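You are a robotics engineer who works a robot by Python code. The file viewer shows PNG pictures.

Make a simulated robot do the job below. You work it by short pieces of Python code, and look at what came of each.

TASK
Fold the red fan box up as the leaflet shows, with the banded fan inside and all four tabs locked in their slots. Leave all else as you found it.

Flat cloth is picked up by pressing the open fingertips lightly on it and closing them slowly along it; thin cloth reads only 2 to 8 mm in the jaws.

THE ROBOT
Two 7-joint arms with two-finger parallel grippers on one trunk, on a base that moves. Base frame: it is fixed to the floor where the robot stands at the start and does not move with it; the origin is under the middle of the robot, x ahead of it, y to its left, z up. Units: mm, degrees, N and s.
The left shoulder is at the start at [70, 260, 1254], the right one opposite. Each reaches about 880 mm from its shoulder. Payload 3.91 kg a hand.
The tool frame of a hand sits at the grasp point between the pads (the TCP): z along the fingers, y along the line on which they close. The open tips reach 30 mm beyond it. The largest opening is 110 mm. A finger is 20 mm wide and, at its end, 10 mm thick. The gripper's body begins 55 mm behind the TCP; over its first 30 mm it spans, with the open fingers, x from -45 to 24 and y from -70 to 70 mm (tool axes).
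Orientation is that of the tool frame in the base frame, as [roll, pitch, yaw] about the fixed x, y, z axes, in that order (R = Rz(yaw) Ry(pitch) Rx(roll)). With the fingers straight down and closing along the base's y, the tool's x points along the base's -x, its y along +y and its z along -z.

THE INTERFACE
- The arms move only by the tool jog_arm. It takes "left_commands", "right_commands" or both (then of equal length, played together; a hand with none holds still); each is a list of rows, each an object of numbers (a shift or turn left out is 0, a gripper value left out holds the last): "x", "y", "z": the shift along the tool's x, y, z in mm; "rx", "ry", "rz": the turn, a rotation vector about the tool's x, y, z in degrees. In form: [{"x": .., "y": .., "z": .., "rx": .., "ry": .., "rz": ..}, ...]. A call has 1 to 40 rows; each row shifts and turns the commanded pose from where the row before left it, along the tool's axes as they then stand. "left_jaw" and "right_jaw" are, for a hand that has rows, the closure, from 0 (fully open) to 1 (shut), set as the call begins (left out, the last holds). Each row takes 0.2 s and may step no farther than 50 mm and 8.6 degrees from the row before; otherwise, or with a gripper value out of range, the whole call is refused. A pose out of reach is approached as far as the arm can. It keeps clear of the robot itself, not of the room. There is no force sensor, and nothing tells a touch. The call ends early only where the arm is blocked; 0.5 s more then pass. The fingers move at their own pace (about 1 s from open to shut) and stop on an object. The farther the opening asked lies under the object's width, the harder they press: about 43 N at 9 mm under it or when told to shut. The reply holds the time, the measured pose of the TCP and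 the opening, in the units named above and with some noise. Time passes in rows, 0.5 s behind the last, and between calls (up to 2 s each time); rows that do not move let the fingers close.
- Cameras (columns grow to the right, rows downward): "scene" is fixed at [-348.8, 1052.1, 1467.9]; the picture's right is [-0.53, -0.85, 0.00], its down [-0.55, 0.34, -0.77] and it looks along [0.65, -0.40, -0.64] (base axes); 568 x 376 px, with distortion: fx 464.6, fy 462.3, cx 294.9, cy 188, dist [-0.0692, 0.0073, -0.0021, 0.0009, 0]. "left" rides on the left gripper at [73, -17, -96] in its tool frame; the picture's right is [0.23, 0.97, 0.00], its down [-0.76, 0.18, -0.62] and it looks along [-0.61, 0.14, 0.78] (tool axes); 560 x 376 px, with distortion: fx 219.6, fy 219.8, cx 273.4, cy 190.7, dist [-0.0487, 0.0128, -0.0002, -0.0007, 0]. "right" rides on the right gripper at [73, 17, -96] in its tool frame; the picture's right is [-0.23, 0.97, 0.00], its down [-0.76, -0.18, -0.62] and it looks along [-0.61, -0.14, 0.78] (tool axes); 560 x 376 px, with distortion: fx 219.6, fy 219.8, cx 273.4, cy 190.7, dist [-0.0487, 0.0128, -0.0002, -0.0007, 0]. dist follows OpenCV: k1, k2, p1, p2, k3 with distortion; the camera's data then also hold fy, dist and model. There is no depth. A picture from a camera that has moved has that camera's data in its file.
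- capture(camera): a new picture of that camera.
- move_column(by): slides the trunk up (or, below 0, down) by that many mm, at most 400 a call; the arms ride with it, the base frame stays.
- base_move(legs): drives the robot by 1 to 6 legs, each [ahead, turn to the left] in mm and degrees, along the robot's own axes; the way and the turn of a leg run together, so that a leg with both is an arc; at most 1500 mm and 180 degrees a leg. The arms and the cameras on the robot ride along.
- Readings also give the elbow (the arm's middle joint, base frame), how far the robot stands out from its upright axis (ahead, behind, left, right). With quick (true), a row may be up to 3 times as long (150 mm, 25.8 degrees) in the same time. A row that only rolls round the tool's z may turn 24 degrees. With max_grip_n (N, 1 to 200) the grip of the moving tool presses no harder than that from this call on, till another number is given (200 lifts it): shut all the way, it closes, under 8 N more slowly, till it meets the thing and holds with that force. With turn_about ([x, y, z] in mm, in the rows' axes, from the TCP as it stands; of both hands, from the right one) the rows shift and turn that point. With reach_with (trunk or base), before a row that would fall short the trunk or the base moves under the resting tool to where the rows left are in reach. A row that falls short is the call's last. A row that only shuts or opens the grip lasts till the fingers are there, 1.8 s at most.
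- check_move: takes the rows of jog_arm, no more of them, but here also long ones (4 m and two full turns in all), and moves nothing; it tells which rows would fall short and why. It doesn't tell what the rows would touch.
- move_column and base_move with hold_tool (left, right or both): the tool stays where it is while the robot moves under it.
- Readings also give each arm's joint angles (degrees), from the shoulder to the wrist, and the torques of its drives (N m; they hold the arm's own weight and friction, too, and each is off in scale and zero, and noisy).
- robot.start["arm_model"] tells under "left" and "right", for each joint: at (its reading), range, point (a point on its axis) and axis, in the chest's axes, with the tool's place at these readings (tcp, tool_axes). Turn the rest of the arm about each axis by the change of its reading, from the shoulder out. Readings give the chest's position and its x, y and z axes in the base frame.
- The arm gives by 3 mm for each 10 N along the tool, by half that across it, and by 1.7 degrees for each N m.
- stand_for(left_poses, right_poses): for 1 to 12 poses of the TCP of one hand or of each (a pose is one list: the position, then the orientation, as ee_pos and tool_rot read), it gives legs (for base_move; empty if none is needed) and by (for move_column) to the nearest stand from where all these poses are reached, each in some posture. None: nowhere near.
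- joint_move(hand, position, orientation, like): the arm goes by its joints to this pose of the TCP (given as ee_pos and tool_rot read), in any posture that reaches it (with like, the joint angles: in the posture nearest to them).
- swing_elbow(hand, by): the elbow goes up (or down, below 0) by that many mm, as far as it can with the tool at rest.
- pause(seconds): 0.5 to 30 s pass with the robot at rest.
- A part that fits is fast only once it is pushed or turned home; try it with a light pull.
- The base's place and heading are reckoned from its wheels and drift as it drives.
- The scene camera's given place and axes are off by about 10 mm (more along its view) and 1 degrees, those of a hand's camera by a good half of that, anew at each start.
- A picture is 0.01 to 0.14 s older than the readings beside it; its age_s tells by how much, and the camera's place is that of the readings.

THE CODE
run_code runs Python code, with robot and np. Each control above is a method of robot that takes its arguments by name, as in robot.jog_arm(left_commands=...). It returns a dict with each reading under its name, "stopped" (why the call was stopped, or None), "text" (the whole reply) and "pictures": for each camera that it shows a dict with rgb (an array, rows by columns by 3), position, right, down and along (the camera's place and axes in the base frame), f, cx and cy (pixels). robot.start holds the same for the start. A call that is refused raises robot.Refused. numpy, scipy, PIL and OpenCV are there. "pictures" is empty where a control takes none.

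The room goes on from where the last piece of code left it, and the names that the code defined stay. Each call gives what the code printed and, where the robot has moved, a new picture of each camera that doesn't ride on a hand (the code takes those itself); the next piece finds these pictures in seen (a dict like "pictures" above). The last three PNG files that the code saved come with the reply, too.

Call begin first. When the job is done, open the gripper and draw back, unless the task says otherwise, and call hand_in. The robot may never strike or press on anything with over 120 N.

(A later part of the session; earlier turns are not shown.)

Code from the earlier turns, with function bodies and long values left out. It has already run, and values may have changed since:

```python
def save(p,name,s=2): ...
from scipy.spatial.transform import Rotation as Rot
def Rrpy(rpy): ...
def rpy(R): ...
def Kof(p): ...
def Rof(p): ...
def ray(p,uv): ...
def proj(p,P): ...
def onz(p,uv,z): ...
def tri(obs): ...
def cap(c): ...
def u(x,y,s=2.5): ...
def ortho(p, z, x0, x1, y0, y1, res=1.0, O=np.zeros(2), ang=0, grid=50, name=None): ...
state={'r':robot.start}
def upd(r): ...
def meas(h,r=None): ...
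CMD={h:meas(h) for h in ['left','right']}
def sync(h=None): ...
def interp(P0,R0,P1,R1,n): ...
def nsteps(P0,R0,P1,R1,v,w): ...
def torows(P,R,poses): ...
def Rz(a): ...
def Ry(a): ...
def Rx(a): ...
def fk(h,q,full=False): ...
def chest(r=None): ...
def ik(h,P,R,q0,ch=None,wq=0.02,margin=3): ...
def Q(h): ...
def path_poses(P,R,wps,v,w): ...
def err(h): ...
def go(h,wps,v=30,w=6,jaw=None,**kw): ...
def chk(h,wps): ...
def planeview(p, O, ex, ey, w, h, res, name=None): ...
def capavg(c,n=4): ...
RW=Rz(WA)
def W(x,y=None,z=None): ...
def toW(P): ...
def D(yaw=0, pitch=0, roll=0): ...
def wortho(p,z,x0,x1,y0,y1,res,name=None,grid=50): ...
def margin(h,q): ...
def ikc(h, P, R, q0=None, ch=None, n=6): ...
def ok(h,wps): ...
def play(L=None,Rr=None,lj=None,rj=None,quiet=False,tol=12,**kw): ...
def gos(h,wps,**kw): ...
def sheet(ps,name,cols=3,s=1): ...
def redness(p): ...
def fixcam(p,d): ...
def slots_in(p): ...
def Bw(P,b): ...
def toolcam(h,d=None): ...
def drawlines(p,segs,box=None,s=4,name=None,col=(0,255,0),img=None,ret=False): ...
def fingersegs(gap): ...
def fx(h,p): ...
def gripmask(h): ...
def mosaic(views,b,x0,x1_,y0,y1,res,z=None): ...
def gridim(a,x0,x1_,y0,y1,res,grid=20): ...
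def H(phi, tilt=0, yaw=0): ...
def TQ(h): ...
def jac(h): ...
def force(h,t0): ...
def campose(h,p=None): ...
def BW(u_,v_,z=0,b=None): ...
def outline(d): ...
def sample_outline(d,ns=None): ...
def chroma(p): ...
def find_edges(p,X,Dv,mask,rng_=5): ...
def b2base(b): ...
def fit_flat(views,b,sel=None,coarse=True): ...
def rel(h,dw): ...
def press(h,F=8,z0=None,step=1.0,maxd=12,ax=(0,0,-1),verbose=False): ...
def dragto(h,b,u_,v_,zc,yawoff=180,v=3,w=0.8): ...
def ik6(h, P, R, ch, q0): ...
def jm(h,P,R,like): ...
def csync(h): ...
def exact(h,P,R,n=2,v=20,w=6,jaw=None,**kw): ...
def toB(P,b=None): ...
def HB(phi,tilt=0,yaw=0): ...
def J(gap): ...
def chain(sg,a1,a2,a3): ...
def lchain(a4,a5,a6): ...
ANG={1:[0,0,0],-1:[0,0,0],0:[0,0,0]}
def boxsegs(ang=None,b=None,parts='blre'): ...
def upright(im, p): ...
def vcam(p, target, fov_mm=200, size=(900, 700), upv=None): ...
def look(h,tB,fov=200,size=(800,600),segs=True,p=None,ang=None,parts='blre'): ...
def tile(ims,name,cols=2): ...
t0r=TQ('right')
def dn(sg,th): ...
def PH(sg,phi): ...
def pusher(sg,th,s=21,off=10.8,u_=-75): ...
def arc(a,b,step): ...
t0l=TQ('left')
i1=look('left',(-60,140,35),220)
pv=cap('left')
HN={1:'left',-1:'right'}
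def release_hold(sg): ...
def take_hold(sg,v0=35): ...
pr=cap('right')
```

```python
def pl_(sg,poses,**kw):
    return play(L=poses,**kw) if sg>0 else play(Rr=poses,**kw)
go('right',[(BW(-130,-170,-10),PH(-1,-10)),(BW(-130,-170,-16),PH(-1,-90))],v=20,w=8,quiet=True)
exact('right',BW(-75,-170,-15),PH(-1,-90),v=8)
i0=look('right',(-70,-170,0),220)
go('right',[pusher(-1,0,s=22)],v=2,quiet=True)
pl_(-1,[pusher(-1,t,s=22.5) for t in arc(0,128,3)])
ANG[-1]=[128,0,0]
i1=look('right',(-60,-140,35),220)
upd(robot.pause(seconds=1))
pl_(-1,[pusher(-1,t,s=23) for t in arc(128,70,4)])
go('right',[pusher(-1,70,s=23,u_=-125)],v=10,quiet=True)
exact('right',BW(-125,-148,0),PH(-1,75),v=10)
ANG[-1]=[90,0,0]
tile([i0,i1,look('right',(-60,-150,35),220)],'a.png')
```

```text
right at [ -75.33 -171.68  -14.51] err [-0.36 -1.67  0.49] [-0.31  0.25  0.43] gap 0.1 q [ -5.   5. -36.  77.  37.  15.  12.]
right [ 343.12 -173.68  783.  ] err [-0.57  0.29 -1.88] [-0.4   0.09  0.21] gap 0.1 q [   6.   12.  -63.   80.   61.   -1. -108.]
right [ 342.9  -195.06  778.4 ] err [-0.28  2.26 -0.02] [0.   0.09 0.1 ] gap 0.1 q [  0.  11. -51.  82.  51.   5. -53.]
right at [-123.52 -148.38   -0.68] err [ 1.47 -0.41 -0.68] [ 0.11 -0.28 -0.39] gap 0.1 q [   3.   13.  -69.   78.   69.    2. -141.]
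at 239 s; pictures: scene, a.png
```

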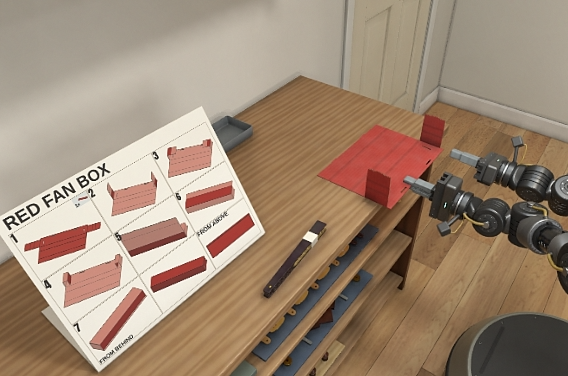

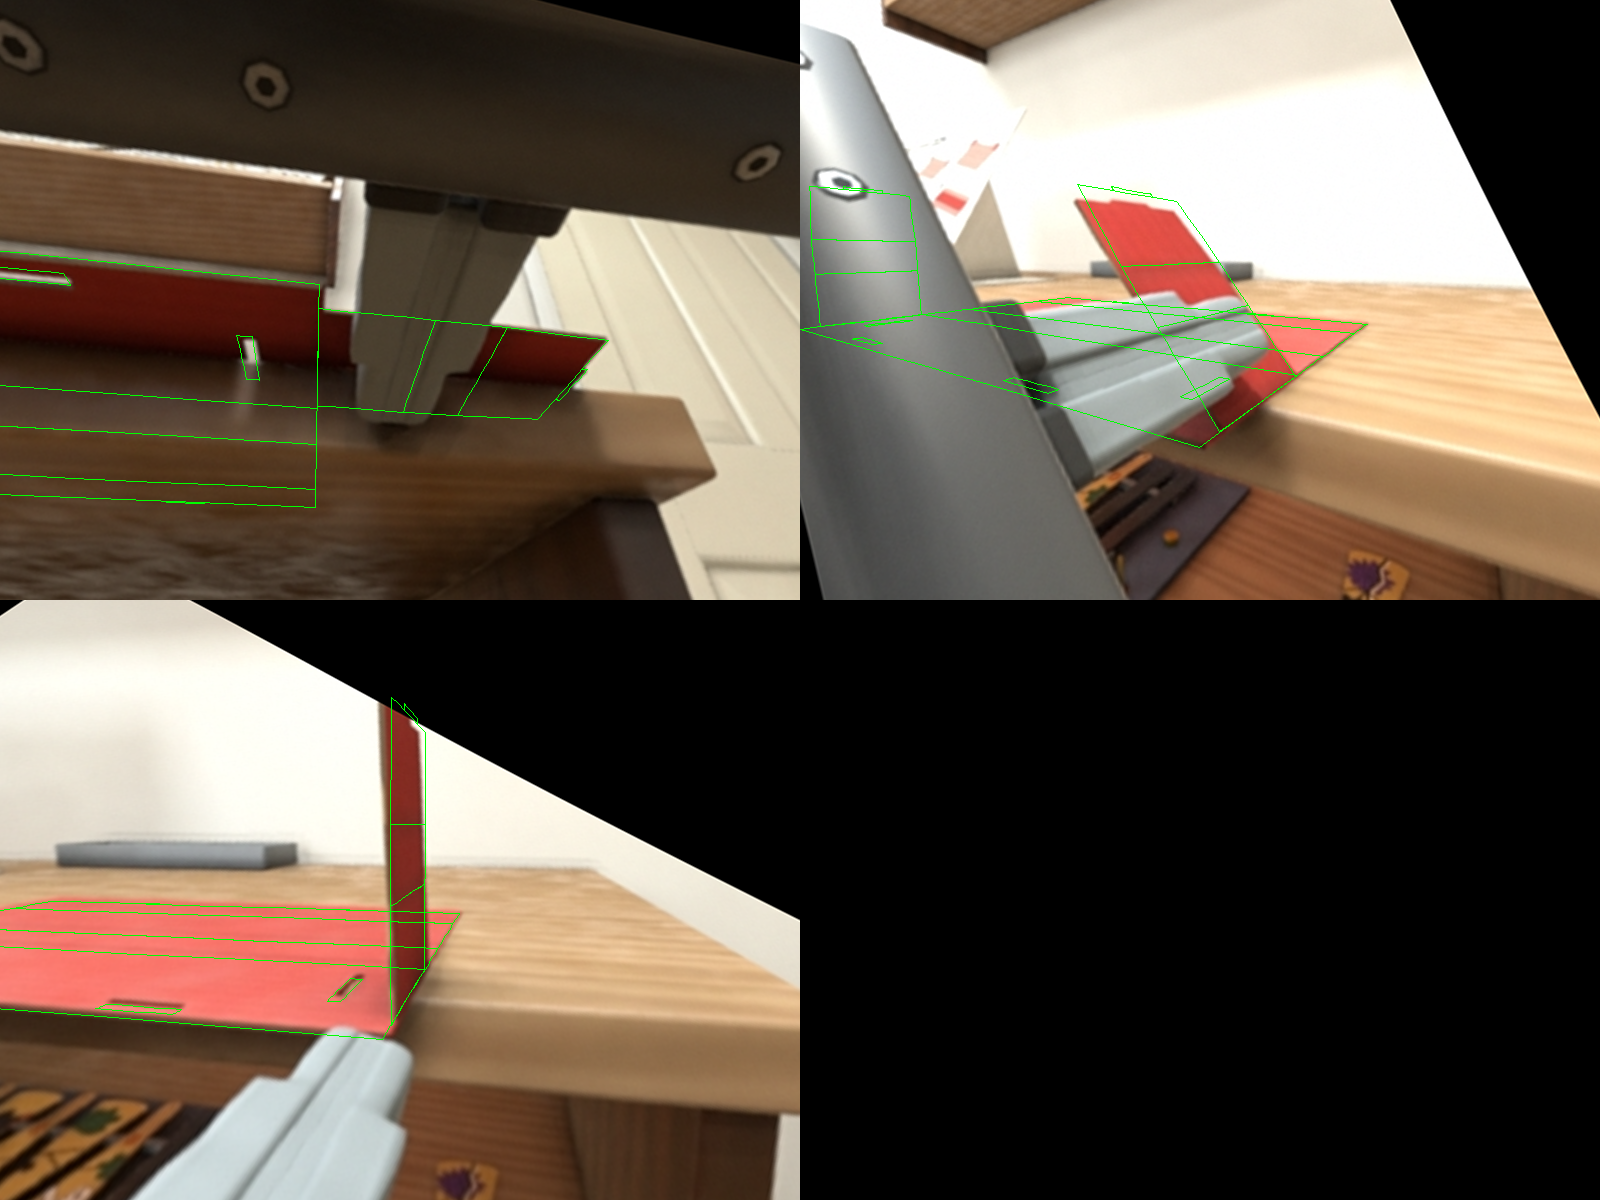

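```python
def pinch2(sg,a1,a2,s=20,u_=-74,dz=0):
    d1,_=dn(sg,a1); d,n=dn(sg,a1+a2); q=np.array([sg*148.,0])+33.5*d1+s*d
    return BW(u_,q[0],q[1]+dz),PH(sg,a1+a2-180)
ANG[-1]=[91.5,0,0]
go('right',[(BW(-125,-148,30),PH(-1,0)),pinch2(-1,91.5,0,u_=-125,dz=0.5)],v=20,w=8,jaw=J(16),quiet=True)
i0=look('right',(-60,-148,45),160)
exact('right',*pinch2(-1,91.5,0,dz=0.5),v=8)
go('right',[CMD['right']],jaw=1,max_grip_n=20,quiet=True); upd(robot.pause(seconds=0.8)); print(state['r']['right_finger_gap'])
tile([i0,look('right',(-60,-148,45),160)],'a.png')
```

```text
right at [ -74.12 -147.71   53.95] err [-0.15 -1.1  -0.03] [-0.18 -0.23  0.33] gap 15.9 q [ -4.   7. -42.  91.  42.   4.   4.]
1.5
at 249 s; pictures: scene, a.png
```

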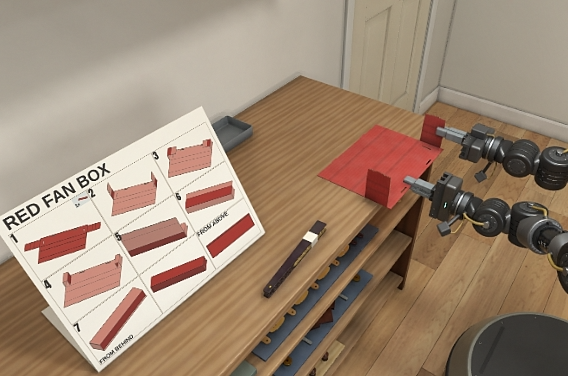

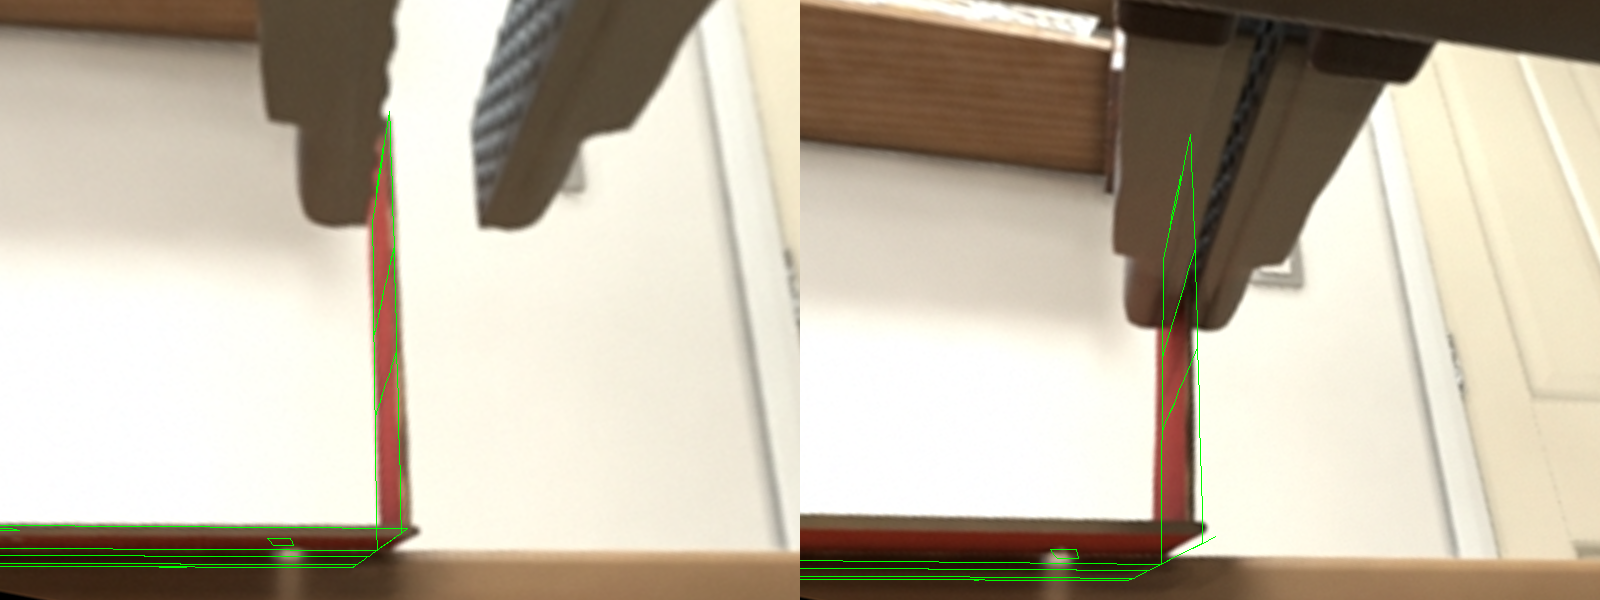

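```python
print(toB(campose('right')[0]),toB(campose('left')[0]))
go('right',[CMD['right']],jaw=J(8),quiet=True); upd(robot.pause(seconds=0.8))
i0=look('right',(-60,-148,35),160); print(toB(campose('right')[0]),state['r']['right_finger_gap'])
go('right',[CMD['right']],jaw=1,max_grip_n=7,quiet=True); upd(robot.pause(seconds=1.5)); print(state['r']['right_finger_gap'])
print(toB(campose('right')[0]))
tile([i0,look('right',(-60,-148,35),160)],'a.png')
```

```text
[ -74.39 -145.31   55.19] [-79.5   35.17  -0.35]
[ -74.55 -145.52   55.01] 8.7
1.7
[ -73.91 -146.88   55.92]
at 253 s; pictures: scene, a.png
```

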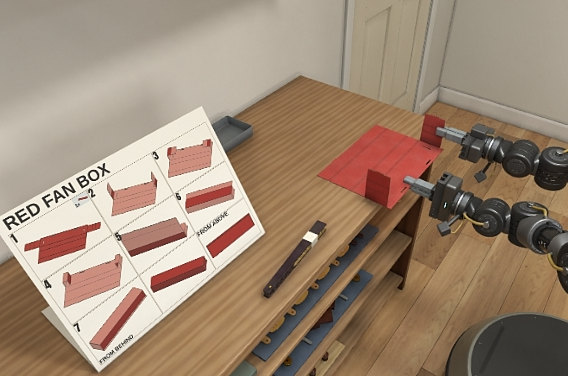

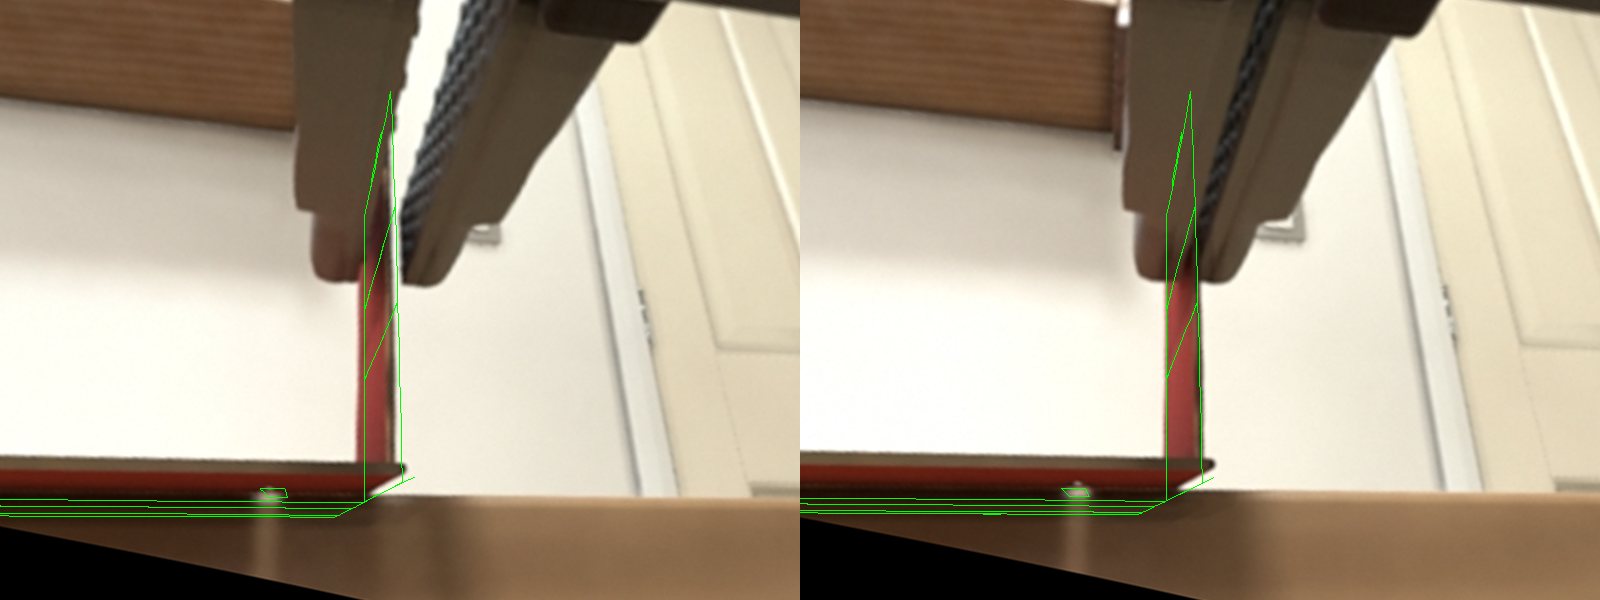

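```python
go('right',[CMD['right']],jaw=1,max_grip_n=20,quiet=True)
t0r=TQ('right'); t0l=TQ('left')
pl_(-1,[pinch2(-1,91.5-6*t/70,t,dz=0.5+0.7*t/70) for t in arc(0,70,3)])
print(force('right',t0r),force('left',t0l))
ANG[-1]=[85.5,70,0]
tile([look('right',(-60,-135,25),160),look('scene',(-30,-100,20),300,segs=False)],'a.png')
```

```text
right [ 346.98 -164.13  804.3 ] err [ 2.06 -0.37  0.91] [-0.2   0.19  0.25] gap 1.4 q [  2.   9. -54.  86.  54.   0. -54.]
[-1.99  1.11 -1.12] [ 0.13 -0.45  0.33]
at 259 s; pictures: scene, a.png
```

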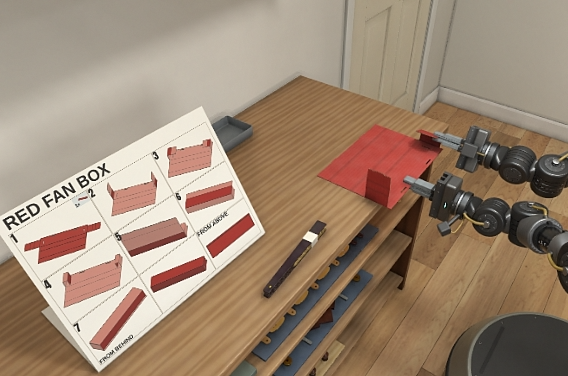

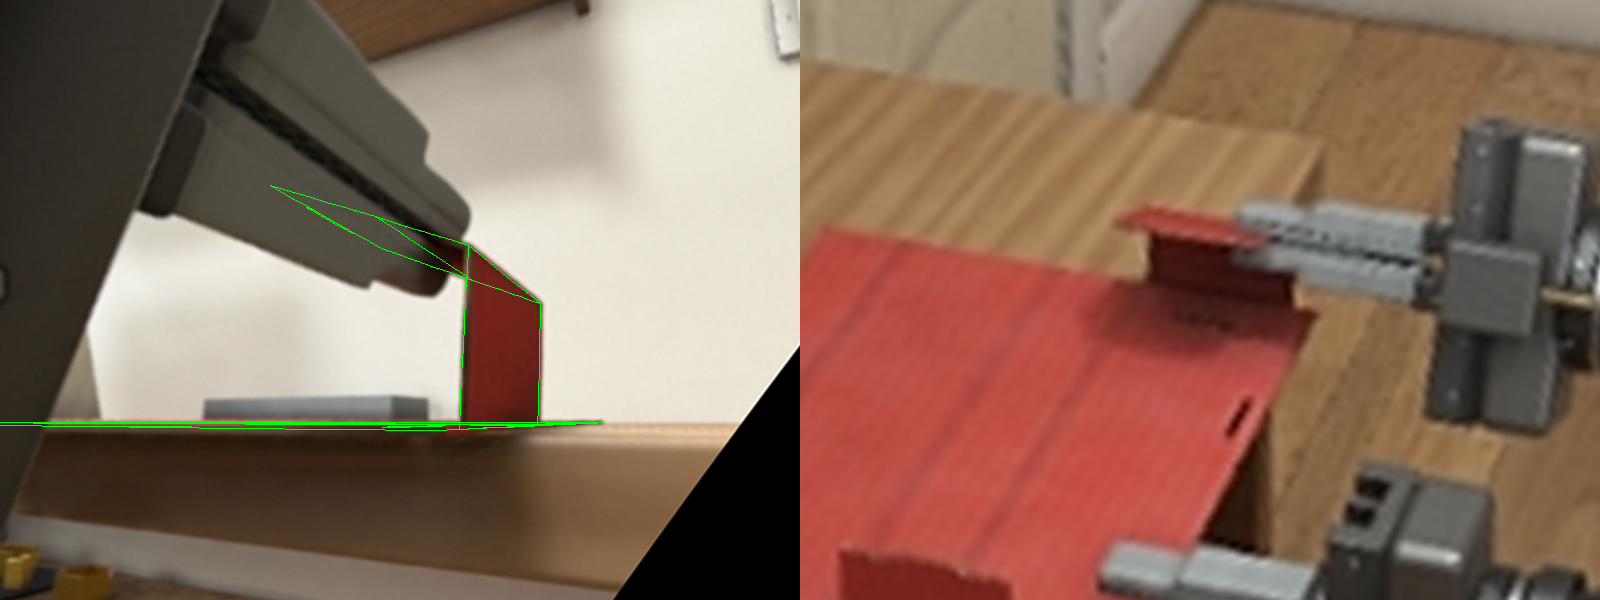

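```python
def lin(a,b,n): return [np.array(a,float)+(np.array(b,float)-np.array(a,float))*i/n for i in range(1,n+1)]
pl_(-1,[pinch2(-1,a1,a2,dz=1.2) for a1,a2 in lin((85.5,70),(76,128),20)])
print(force('right',t0r),force('left',t0l))
ANG[-1]=[76,128,0]
i0=look('right',(-60,-135,25),160)
upd(robot.pause(seconds=1))
pl_(-1,[pinch2(-1,a1,a2,dz=1.0) for a1,a2 in lin((76,128),(90,92),12)])
go('right',[CMD['right']],jaw=J(10),quiet=True)
go('right',[pinch2(-1,90,92,u_=-120,dz=1)],v=8,quiet=True)
go('right',[(BW(-125,-135,-10),PH(-1,75))],v=10,w=8,quiet=True)
ANG[-1]=[90,90,0]
tile([i0,look('right',(-60,-130,25),160)],'a.png')
```

```text
right [ 345.12 -169.53  786.7 ] err [ 0.32 -0.36  0.63] [0.2  0.09 0.03] gap 1.4 q [  6.  11. -64.  81.  62.  -2. -94.]
[-4.97  2.89 -0.71] [ 0.64 -1.5   1.22]
right [ 346.14 -160.88  795.  ] err [ 1.12 -1.53  0.7 ] [-0.2   0.    0.17] gap 1.4 q [  4.  10. -59.  83.  58.   0. -76.]
at 272 s; pictures: scene, a.png
```

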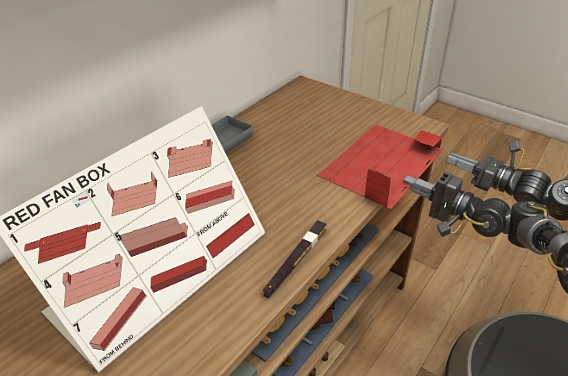

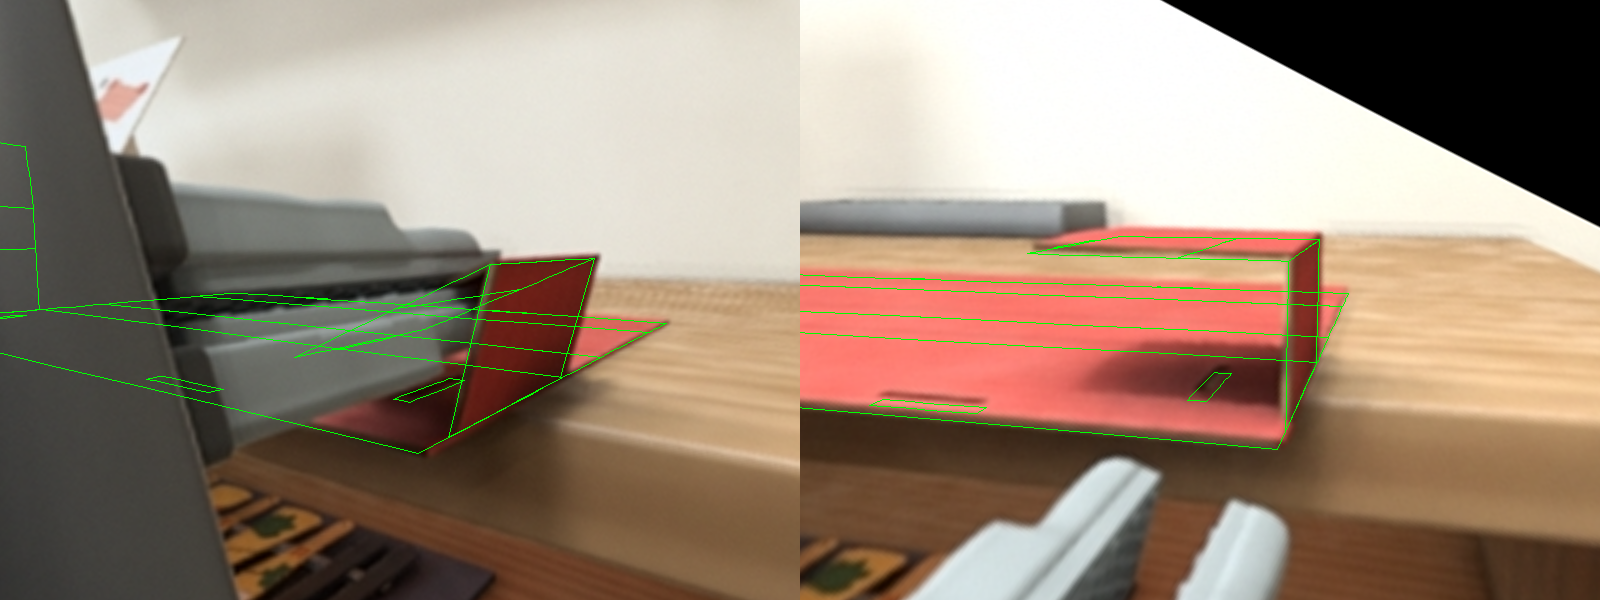

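```python
def est(h):
    P1,R1=campose(h); P2,R2=meas(h)
    R=R1@Rot.from_rotvec(Rot.from_matrix(R1.T@R2).as_rotvec()/2).as_matrix()
    return (P1+P2)/2,R
def soft(h,g=0.4):
    P,R=est(h); Pc,Rc_=CMD[h]
    CMD[h]=(Pc+g*(P-Pc),Rc_@Rot.from_rotvec(g*Rot.from_matrix(Rc_.T@R).as_rotvec()).as_matrix())
    return (P-Pc)@RW
def exact(h,P,R,n=1,v=20,w=6,jaw=None,g=0.5,**kw):
    if not go(h,[(P,R)],v=v,w=w,jaw=jaw,quiet=True,**kw): return False
    for i in range(n):
        e_=soft(h,g)
        go(h,[(P,R)],v=2,w=1,quiet=True)
    Pm,Rm=est(h)
    print(h,'at',toB(Pm),'err',(Pm-P)@RW,np.degrees(Rot.from_matrix(Rm@R.T).as_rotvec())@RW,'gap',state['r'][h+'_finger_gap'],'q',Q(h).round(0)); return True
release_hold(1)
go('left',[(BW(-130,148,0),PH(1,0))],v=25,quiet=True)
take_hold(-1)
exact('left',BW(-125,148,0),PH(1,75),v=20,w=8,jaw=J(16))
ANG[1]=[89,0,0]
i0=look('left',(-60,148,35),200)
go('left',[(BW(-125,148,30),PH(1,0))],v=20,w=8,quiet=True)
exact('left',*pinch2(1,89,0,u_=-125,dz=0.5),w=8)
tile([i0,look('left',(-60,148,35),200)],'a.png')
```

```text
right at [-130.87  -35.02    0.03] err [-0.87  0.   -0.27] [-0.24  0.34  0.02] gap 24.3 q [ -3.  -6. -56.  70.  58.  14. -79.]
right at [-78.69 -35.9    1.08] err [-0.71 -0.89  0.78] [-0.02 -0.05  0.03] gap 24.3 q [  3.  -8. -52.  64.  54.  14. -76.]
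hold gap 1.3
left at [-124.88  147.48   -0.68] err [ 0.11 -0.52 -0.68] [-0.34  0.2  -0.04] gap 16.1 q [  -0.   16.  -64.   82.   64.    4. -141.]
left at [-124.49  149.47   54.36] err [0.52 0.53 0.37] [ 0.11 -0.04 -0.12] gap 16.1 q [-14.   9. -37.  99.  38.   6.   4.]
at 293 s; pictures: scene, a.png
```

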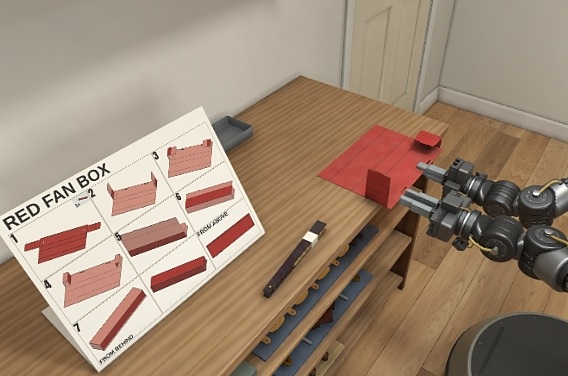

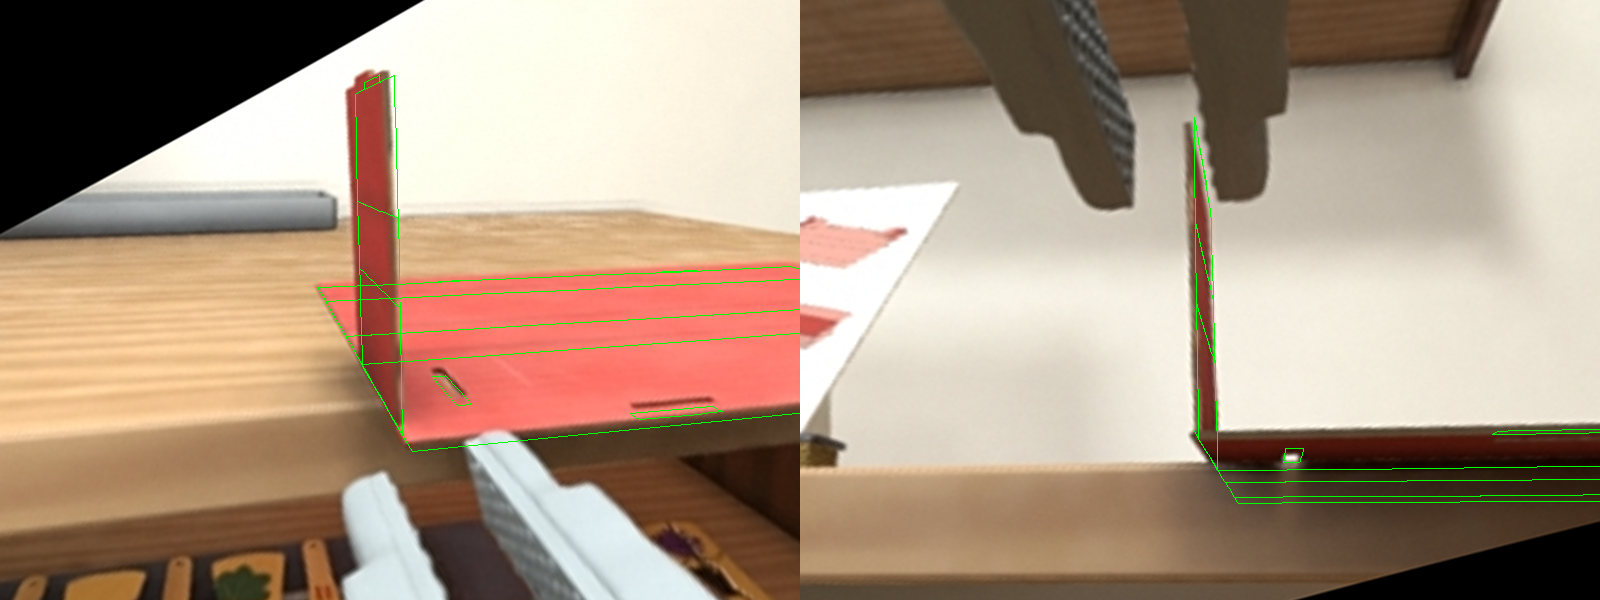

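```python
exact('left',*pinch2(1,88,0,dz=1.2),v=8)
go('left',[CMD['left']],jaw=1,max_grip_n=20,quiet=True); upd(robot.pause(seconds=0.8)); print(state['r']['left_finger_gap'])
t0r=TQ('right'); t0l=TQ('left')
pl_(1,[pinch2(1,a1,a2,dz=1.6) for a1,a2 in lin((88,0),(84,70),24)])
ANG[1]=[84,70,0]; i0=look('left',(-60,135,25),160)
pl_(1,[pinch2(1,a1,a2,dz=1.6) for a1,a2 in lin((84,70),(72,133),21)])
print(force('right',t0r),force('left',t0l))
ANG[1]=[72,133,0]; i1=look('left',(-60,135,25),160)
upd(robot.pause(seconds=1))
pl_(1,[pinch2(1,a1,a2,dz=1.4) for a1,a2 in lin((72,133),(88,96),12)])
go('left',[CMD['left']],jaw=J(10),quiet=True)
go('left',[pinch2(1,88,96,u_=-120,dz=1.4)],v=8,quiet=True)
go('left',[(BW(-125,135,-10),PH(1,75))],v=10,w=8,quiet=True)
ANG[1]=[88,95,0]
tile([i0,i1,look('left',(-60,130,25),160)],'a.png')
```

```text
left at [-74.51 149.98  55.02] err [-0.51  0.12  0.35] [0.12 0.21 0.01] gap 16.1 q [ -8.   8. -34.  94.  35.   4.   7.]
1.2
left [350.45 102.59 803.5 ] err [-0.36  0.46 -0.68] [ 0.4  -0.19 -0.04] gap 1.2 q [ -2.  11. -47.  89.  48.   3. -53.]
left [350.91 107.47 784.2 ] err [-0.04 -1.35 -1.31] [-0.01 -0.36 -0.  ] gap 1.2 q [  3.  14. -57.  83.  56.   2. -96.]
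[-0.24  0.91 -0.86] [-4.03 -2.95  4.14]
left [350.3   97.15 794.6 ] err [-0.41 -0.67  0.62] [ 0.5  -0.21  0.05] gap 1.2 q [  1.  12. -53.  85.  53.   2. -79.]
at 316 s; pictures: scene, a.png
```

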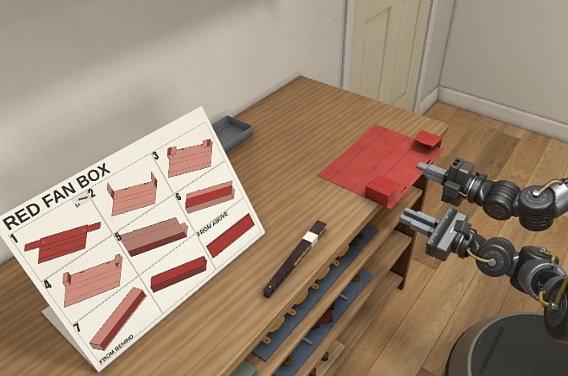

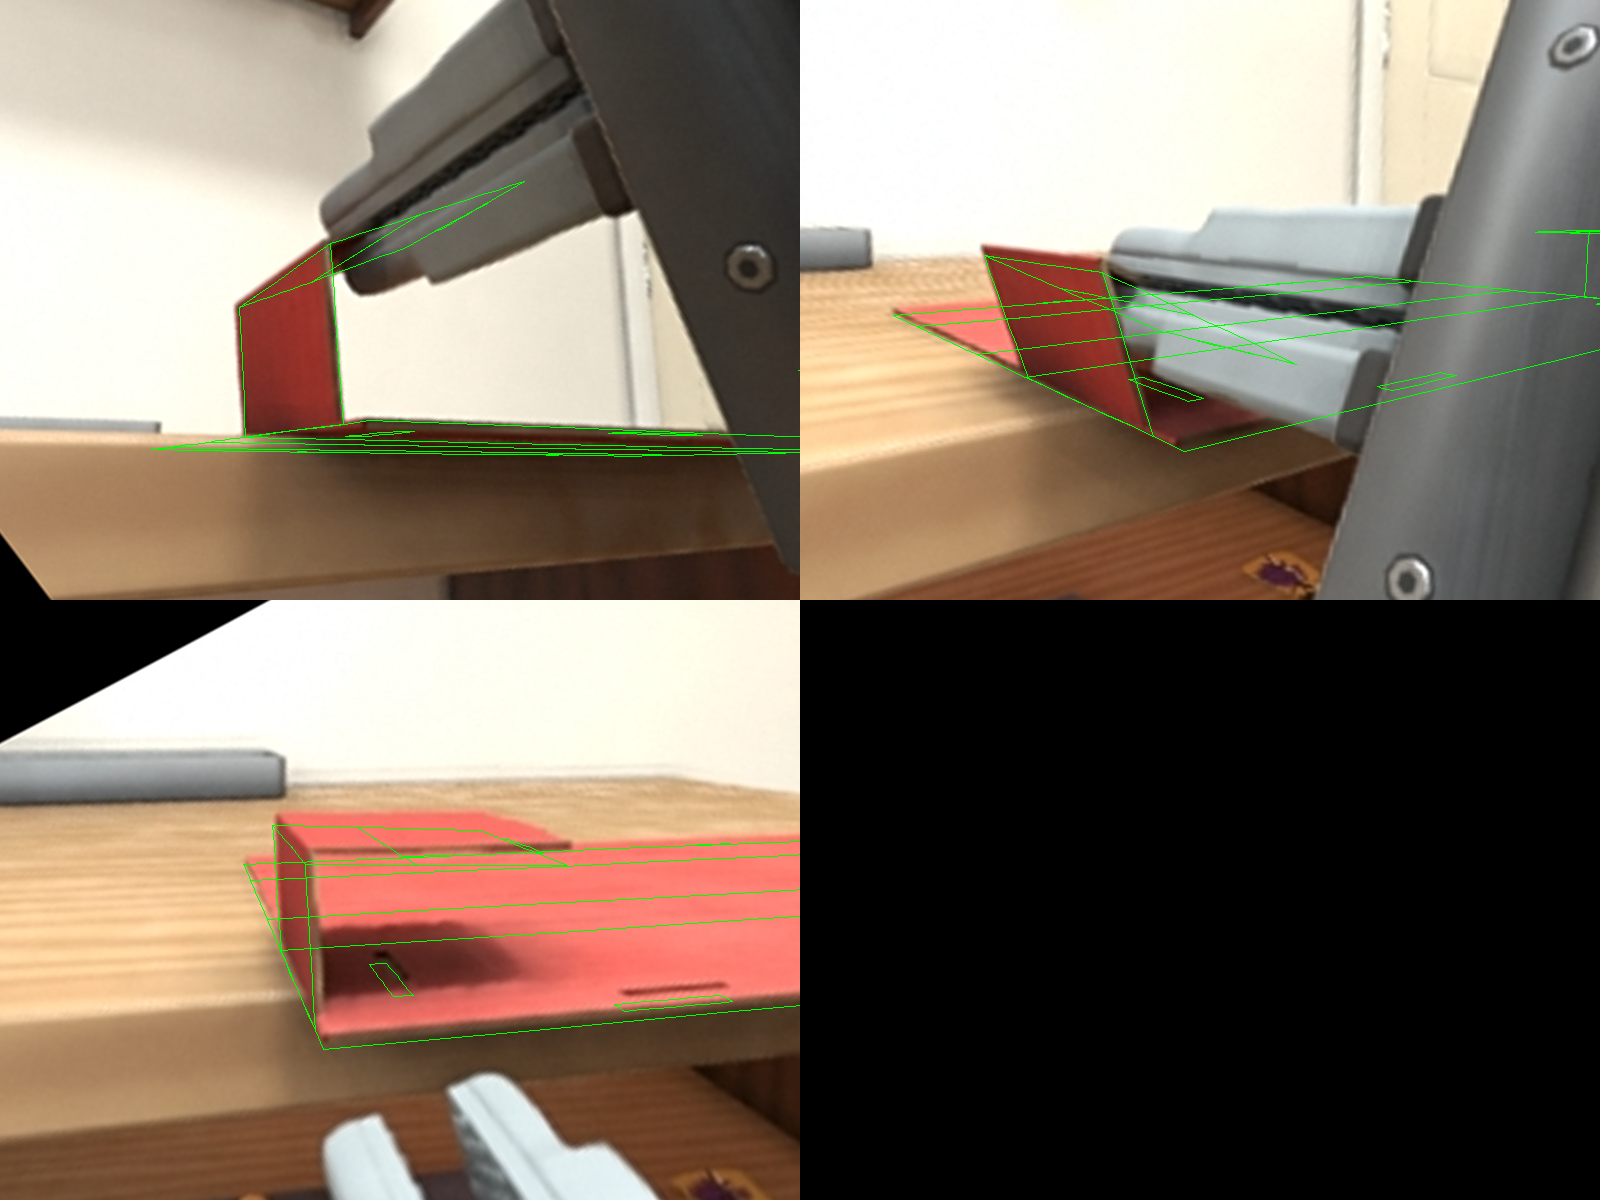

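```python
def pinch3(sg,a1,a2,a3,s=19,u_=-74,dz=0,dv=0):
    c=chain(sg,a1,a2,a3); d,n=dn(sg,a1+a2+a3); q=c[2]+s*d
    return BW(u_,q[0]+sg*dv,q[1]+dz),PH(sg,a1+a2+a3-180)
go('left',[(BW(-125,120,20),PH(1,20))],v=20,w=8,jaw=J(16),quiet=True)
exact('left',*pinch3(1,87,94,0,u_=-125,dz=1.2))
ANG[1]=[87,94,0]
i0=look('left',(-60,130,25),160)
exact('left',*pinch3(1,87,94,0,dz=1.2),v=8)
i1=look('left',(-60,130,25),160)
tile([i0,i1],'a.png')
```

```text
left at [-124.94  108.53   33.96] err [ 0.05 -0.23  0.02] [ 0.26 -0.15  0.17] gap 16.3 q [ -5.  10. -55.  90.  56.   5. -81.]
left at [-73.56 109.29  33.44] err [ 0.45  0.52 -0.5 ] [-0.01  0.15 -0.3 ] gap 16.3 q [  1.   9. -53.  85.  52.   2. -78.]
at 322 s; pictures: scene, a.png
```

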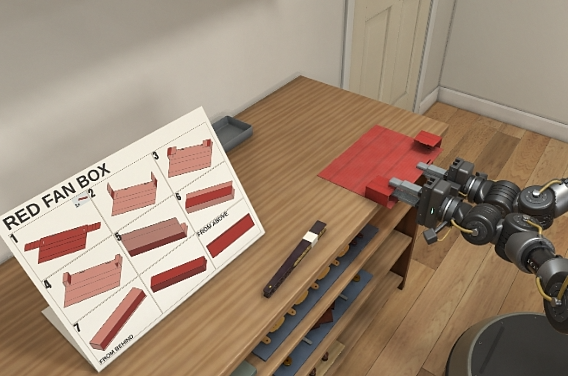

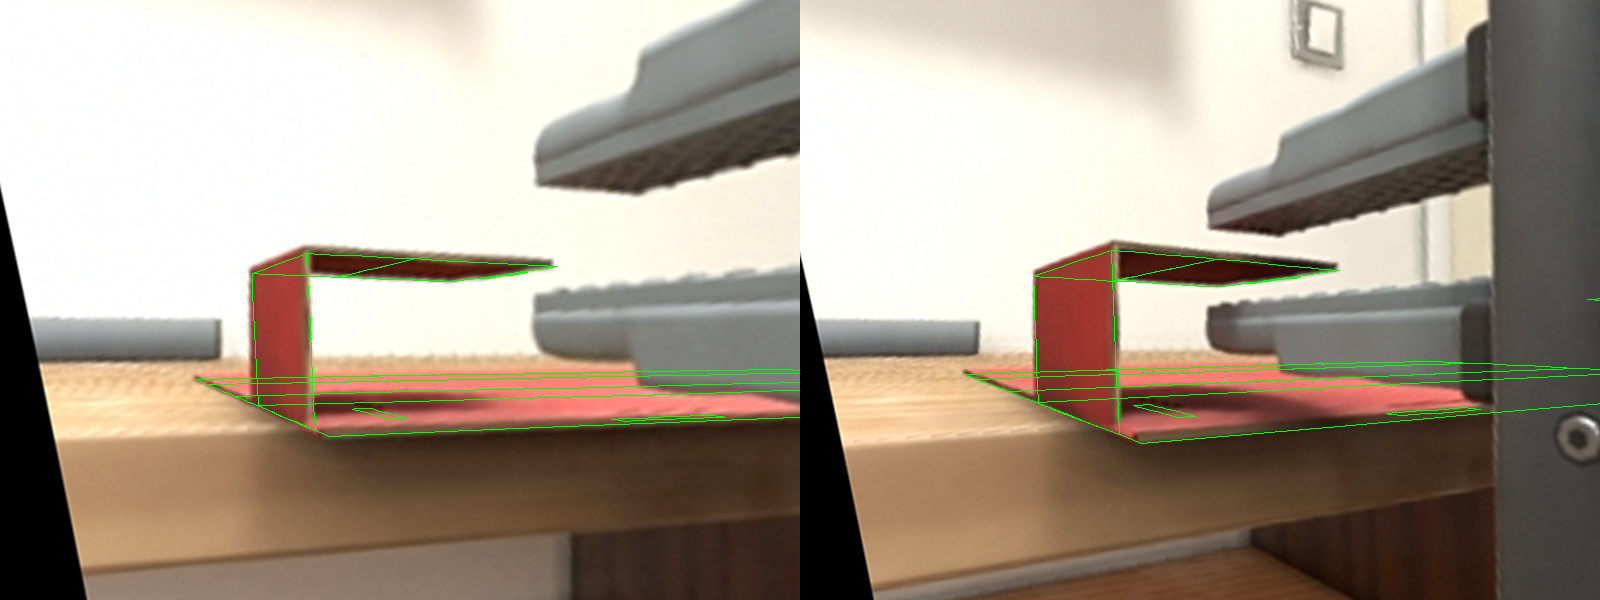

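```python
go('left',[CMD['left']],jaw=1,max_grip_n=20,quiet=True); upd(robot.pause(seconds=0.8)); print(state['r']['left_finger_gap'])
t0r=TQ('right'); t0l=TQ('left')
pl_(1,[pinch3(1,*a,dz=1.2) for a in lin((87,94,0),(84,78,60),18)+lin((84,78,60),(80,76,120),20)])
print(force('right',t0r),force('left',t0l))
ANG[1]=[80,76,120]; i0=look('left',(-50,135,15),150)
upd(robot.pause(seconds=1))
pl_(1,[pinch3(1,*a,dz=1.2) for a in lin((80,76,120),(90,80,100),10)])
ANG[1]=[90,80,100]; i1=look('left',(-50,135,15),150)
tile([i0,i1],'a.png')
```

```text
0.5
left [350.38 104.56 783.1 ] err [-0.47  0.25 -1.64] [ 0.2  -0.07 -0.04] gap 0.5 q [   9.   16.  -70.   81.   66.   -5. -162.]
[-1.39  0.96  1.39] [-3.95 -2.3   0.5 ]
left [350.44  93.75 780.3 ] err [-0.21 -1.18  0.28] [ 0.13 -0.16  0.07] gap 0.5 q [   9.   14.  -70.   79.   67.   -4. -155.]
at 336 s; pictures: scene, a.png
```

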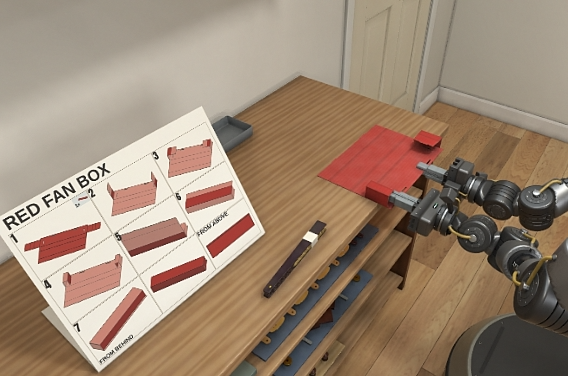

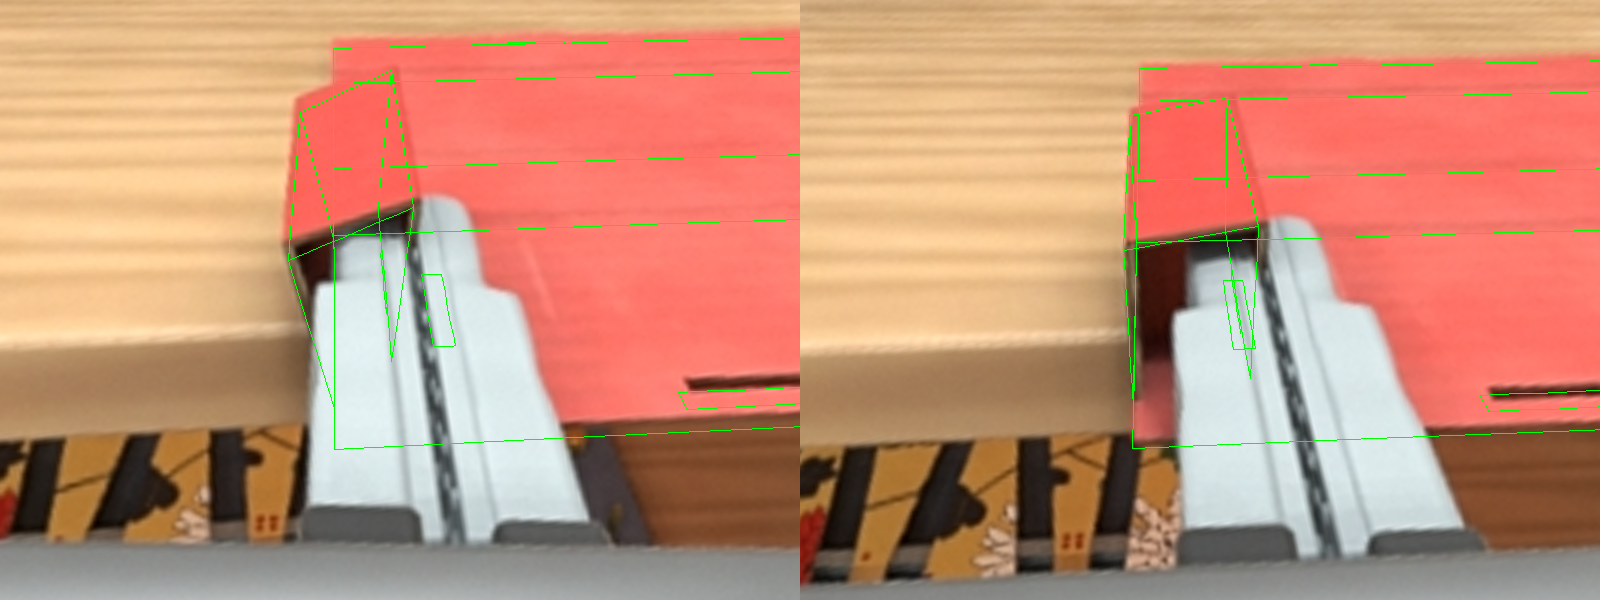

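```python
t0l=TQ('left')
pl_(1,[pinch3(1,*a,dz=1.2) for a in lin((90,80,100),(90,90,90),8)]); print(force('left',t0l))
for dv,dz in [(0,0),(0,-1),(0,-2),(1.5,-2),(-1.5,-2),(0,-2),(0,-2.5)]:
    go('left',[pinch3(1,90,90,90,dz=dz,dv=dv)],v=0.7,quiet=True); print(dv,dz,toB(est('left')[0]),force('left',t0l))
ANG[1]=[90,90,90]; i0=look('left',(-50,135,15),150)
go('left',[pinch3(1,90,90,90,dz=0)],v=1,quiet=True)
go('left',[CMD['left']],jaw=J(8),quiet=True)
go('left',[pinch3(1,90,90,90,u_=-120)],v=6,quiet=True)
go('left',[(BW(-120,105,-25),PH(1,75))],v=10,w=8,quiet=True)
pv=capavg('left')
tile([i0,look('left',(-50,130,15),110,p=pv),look('left',(-50,130,15),110,p=pv,segs=False)],'a.png')
```

```text
left [349.96  94.7  777.  ] err [-0.68  0.1   0.8 ] [ 0.09 -0.39  0.17] gap 0.5 q [   9.   14.  -70.   77.   67.   -3. -154.]
[-0.68  1.41  4.8 ]
0 0 [-74.54 125.81  16.49] [0.64 0.62 7.08]
0 -1 [-74.72 126.05  16.13] [-2.24  0.1  10.13]
0 -2 [-74.68 126.06  16.03] [-2.45  0.2  12.18]
1.5 -2 [-74.43 125.83  16.44] [-0.11 -1.83 14.74]
-1.5 -2 [-74.9  125.83  16.08] [ 1.53  2.5  11.17]
0 -2 [-74.9  125.72  16.11] [ 1.42  0.81 11.51]
0 -2.5 [-74.9  125.7   16.11] [-0.35  0.86 12.39]
at 347 s; pictures: scene, a.png
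```

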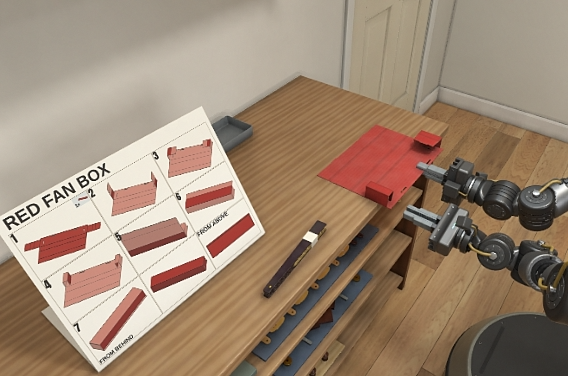

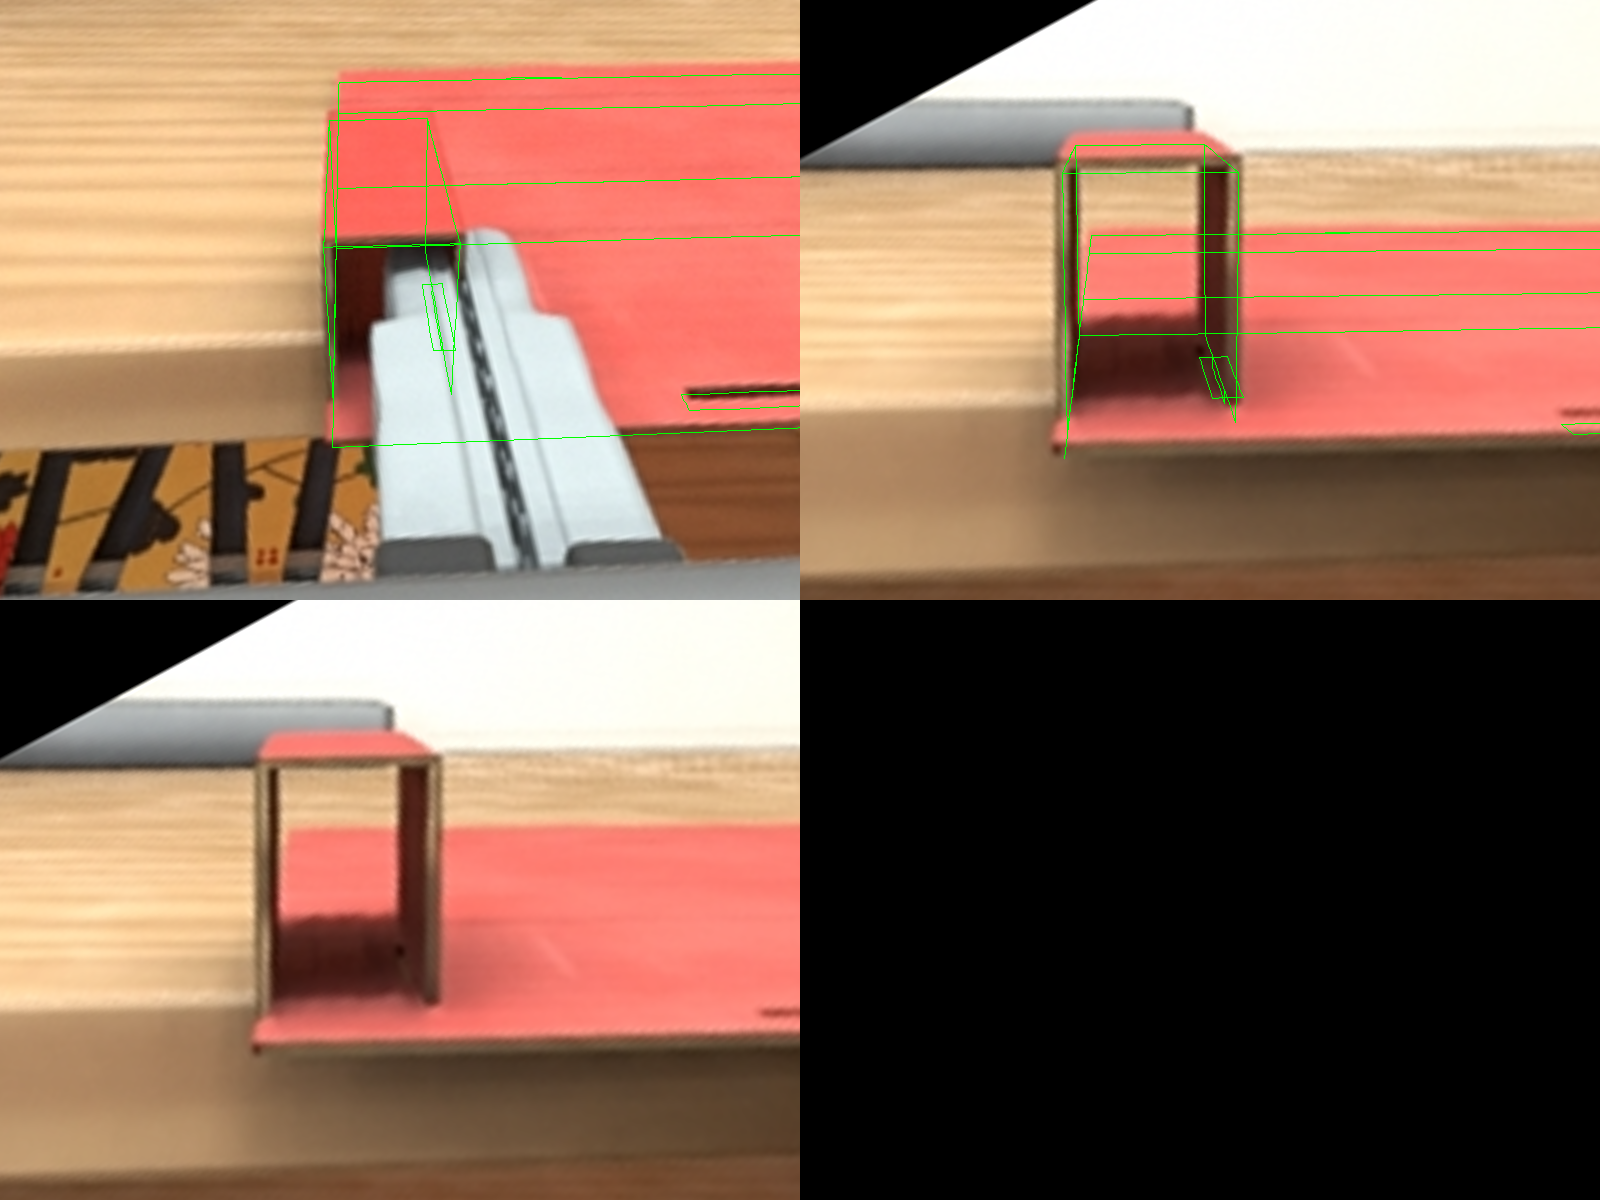

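```python
def inspect_end(sg):
    h=HN[sg]
    go(h,[(BW(-120,sg*130,-20),PH(sg,0)),(BW(-120,sg*140,-20),PH(sg,-90))],v=15,w=8,jaw=J(70),quiet=True)
    go(h,[(BW(-74,sg*140,-18),PH(sg,-90))],v=10,quiet=True)
    p1=capavg(h)
    go(h,[(BW(-120,sg*150,-20),PH(sg,-90)),(BW(-120,sg*185,-14),PH(sg,-180))],v=15,w=8,quiet=True)
    go(h,[(BW(-74,sg*185,-13),PH(sg,-180))],v=10,quiet=True)
    p2=capavg(h)
    go(h,[(BW(-125,sg*185,-13),PH(sg,-180)),(BW(-130,sg*160,0),PH(sg,-90)),(BW(-130,sg*150,0),PH(sg,0))],v=15,w=8,quiet=True)
    tile([look(h,(-45,sg*126,0),70,p=p1,segs=False),look(h,(-50,sg*130,12),80,p=p2,segs=False)],'a.png')
inspect_end(1)
```

```text
at 365 s; pictures: scene, a.png
```

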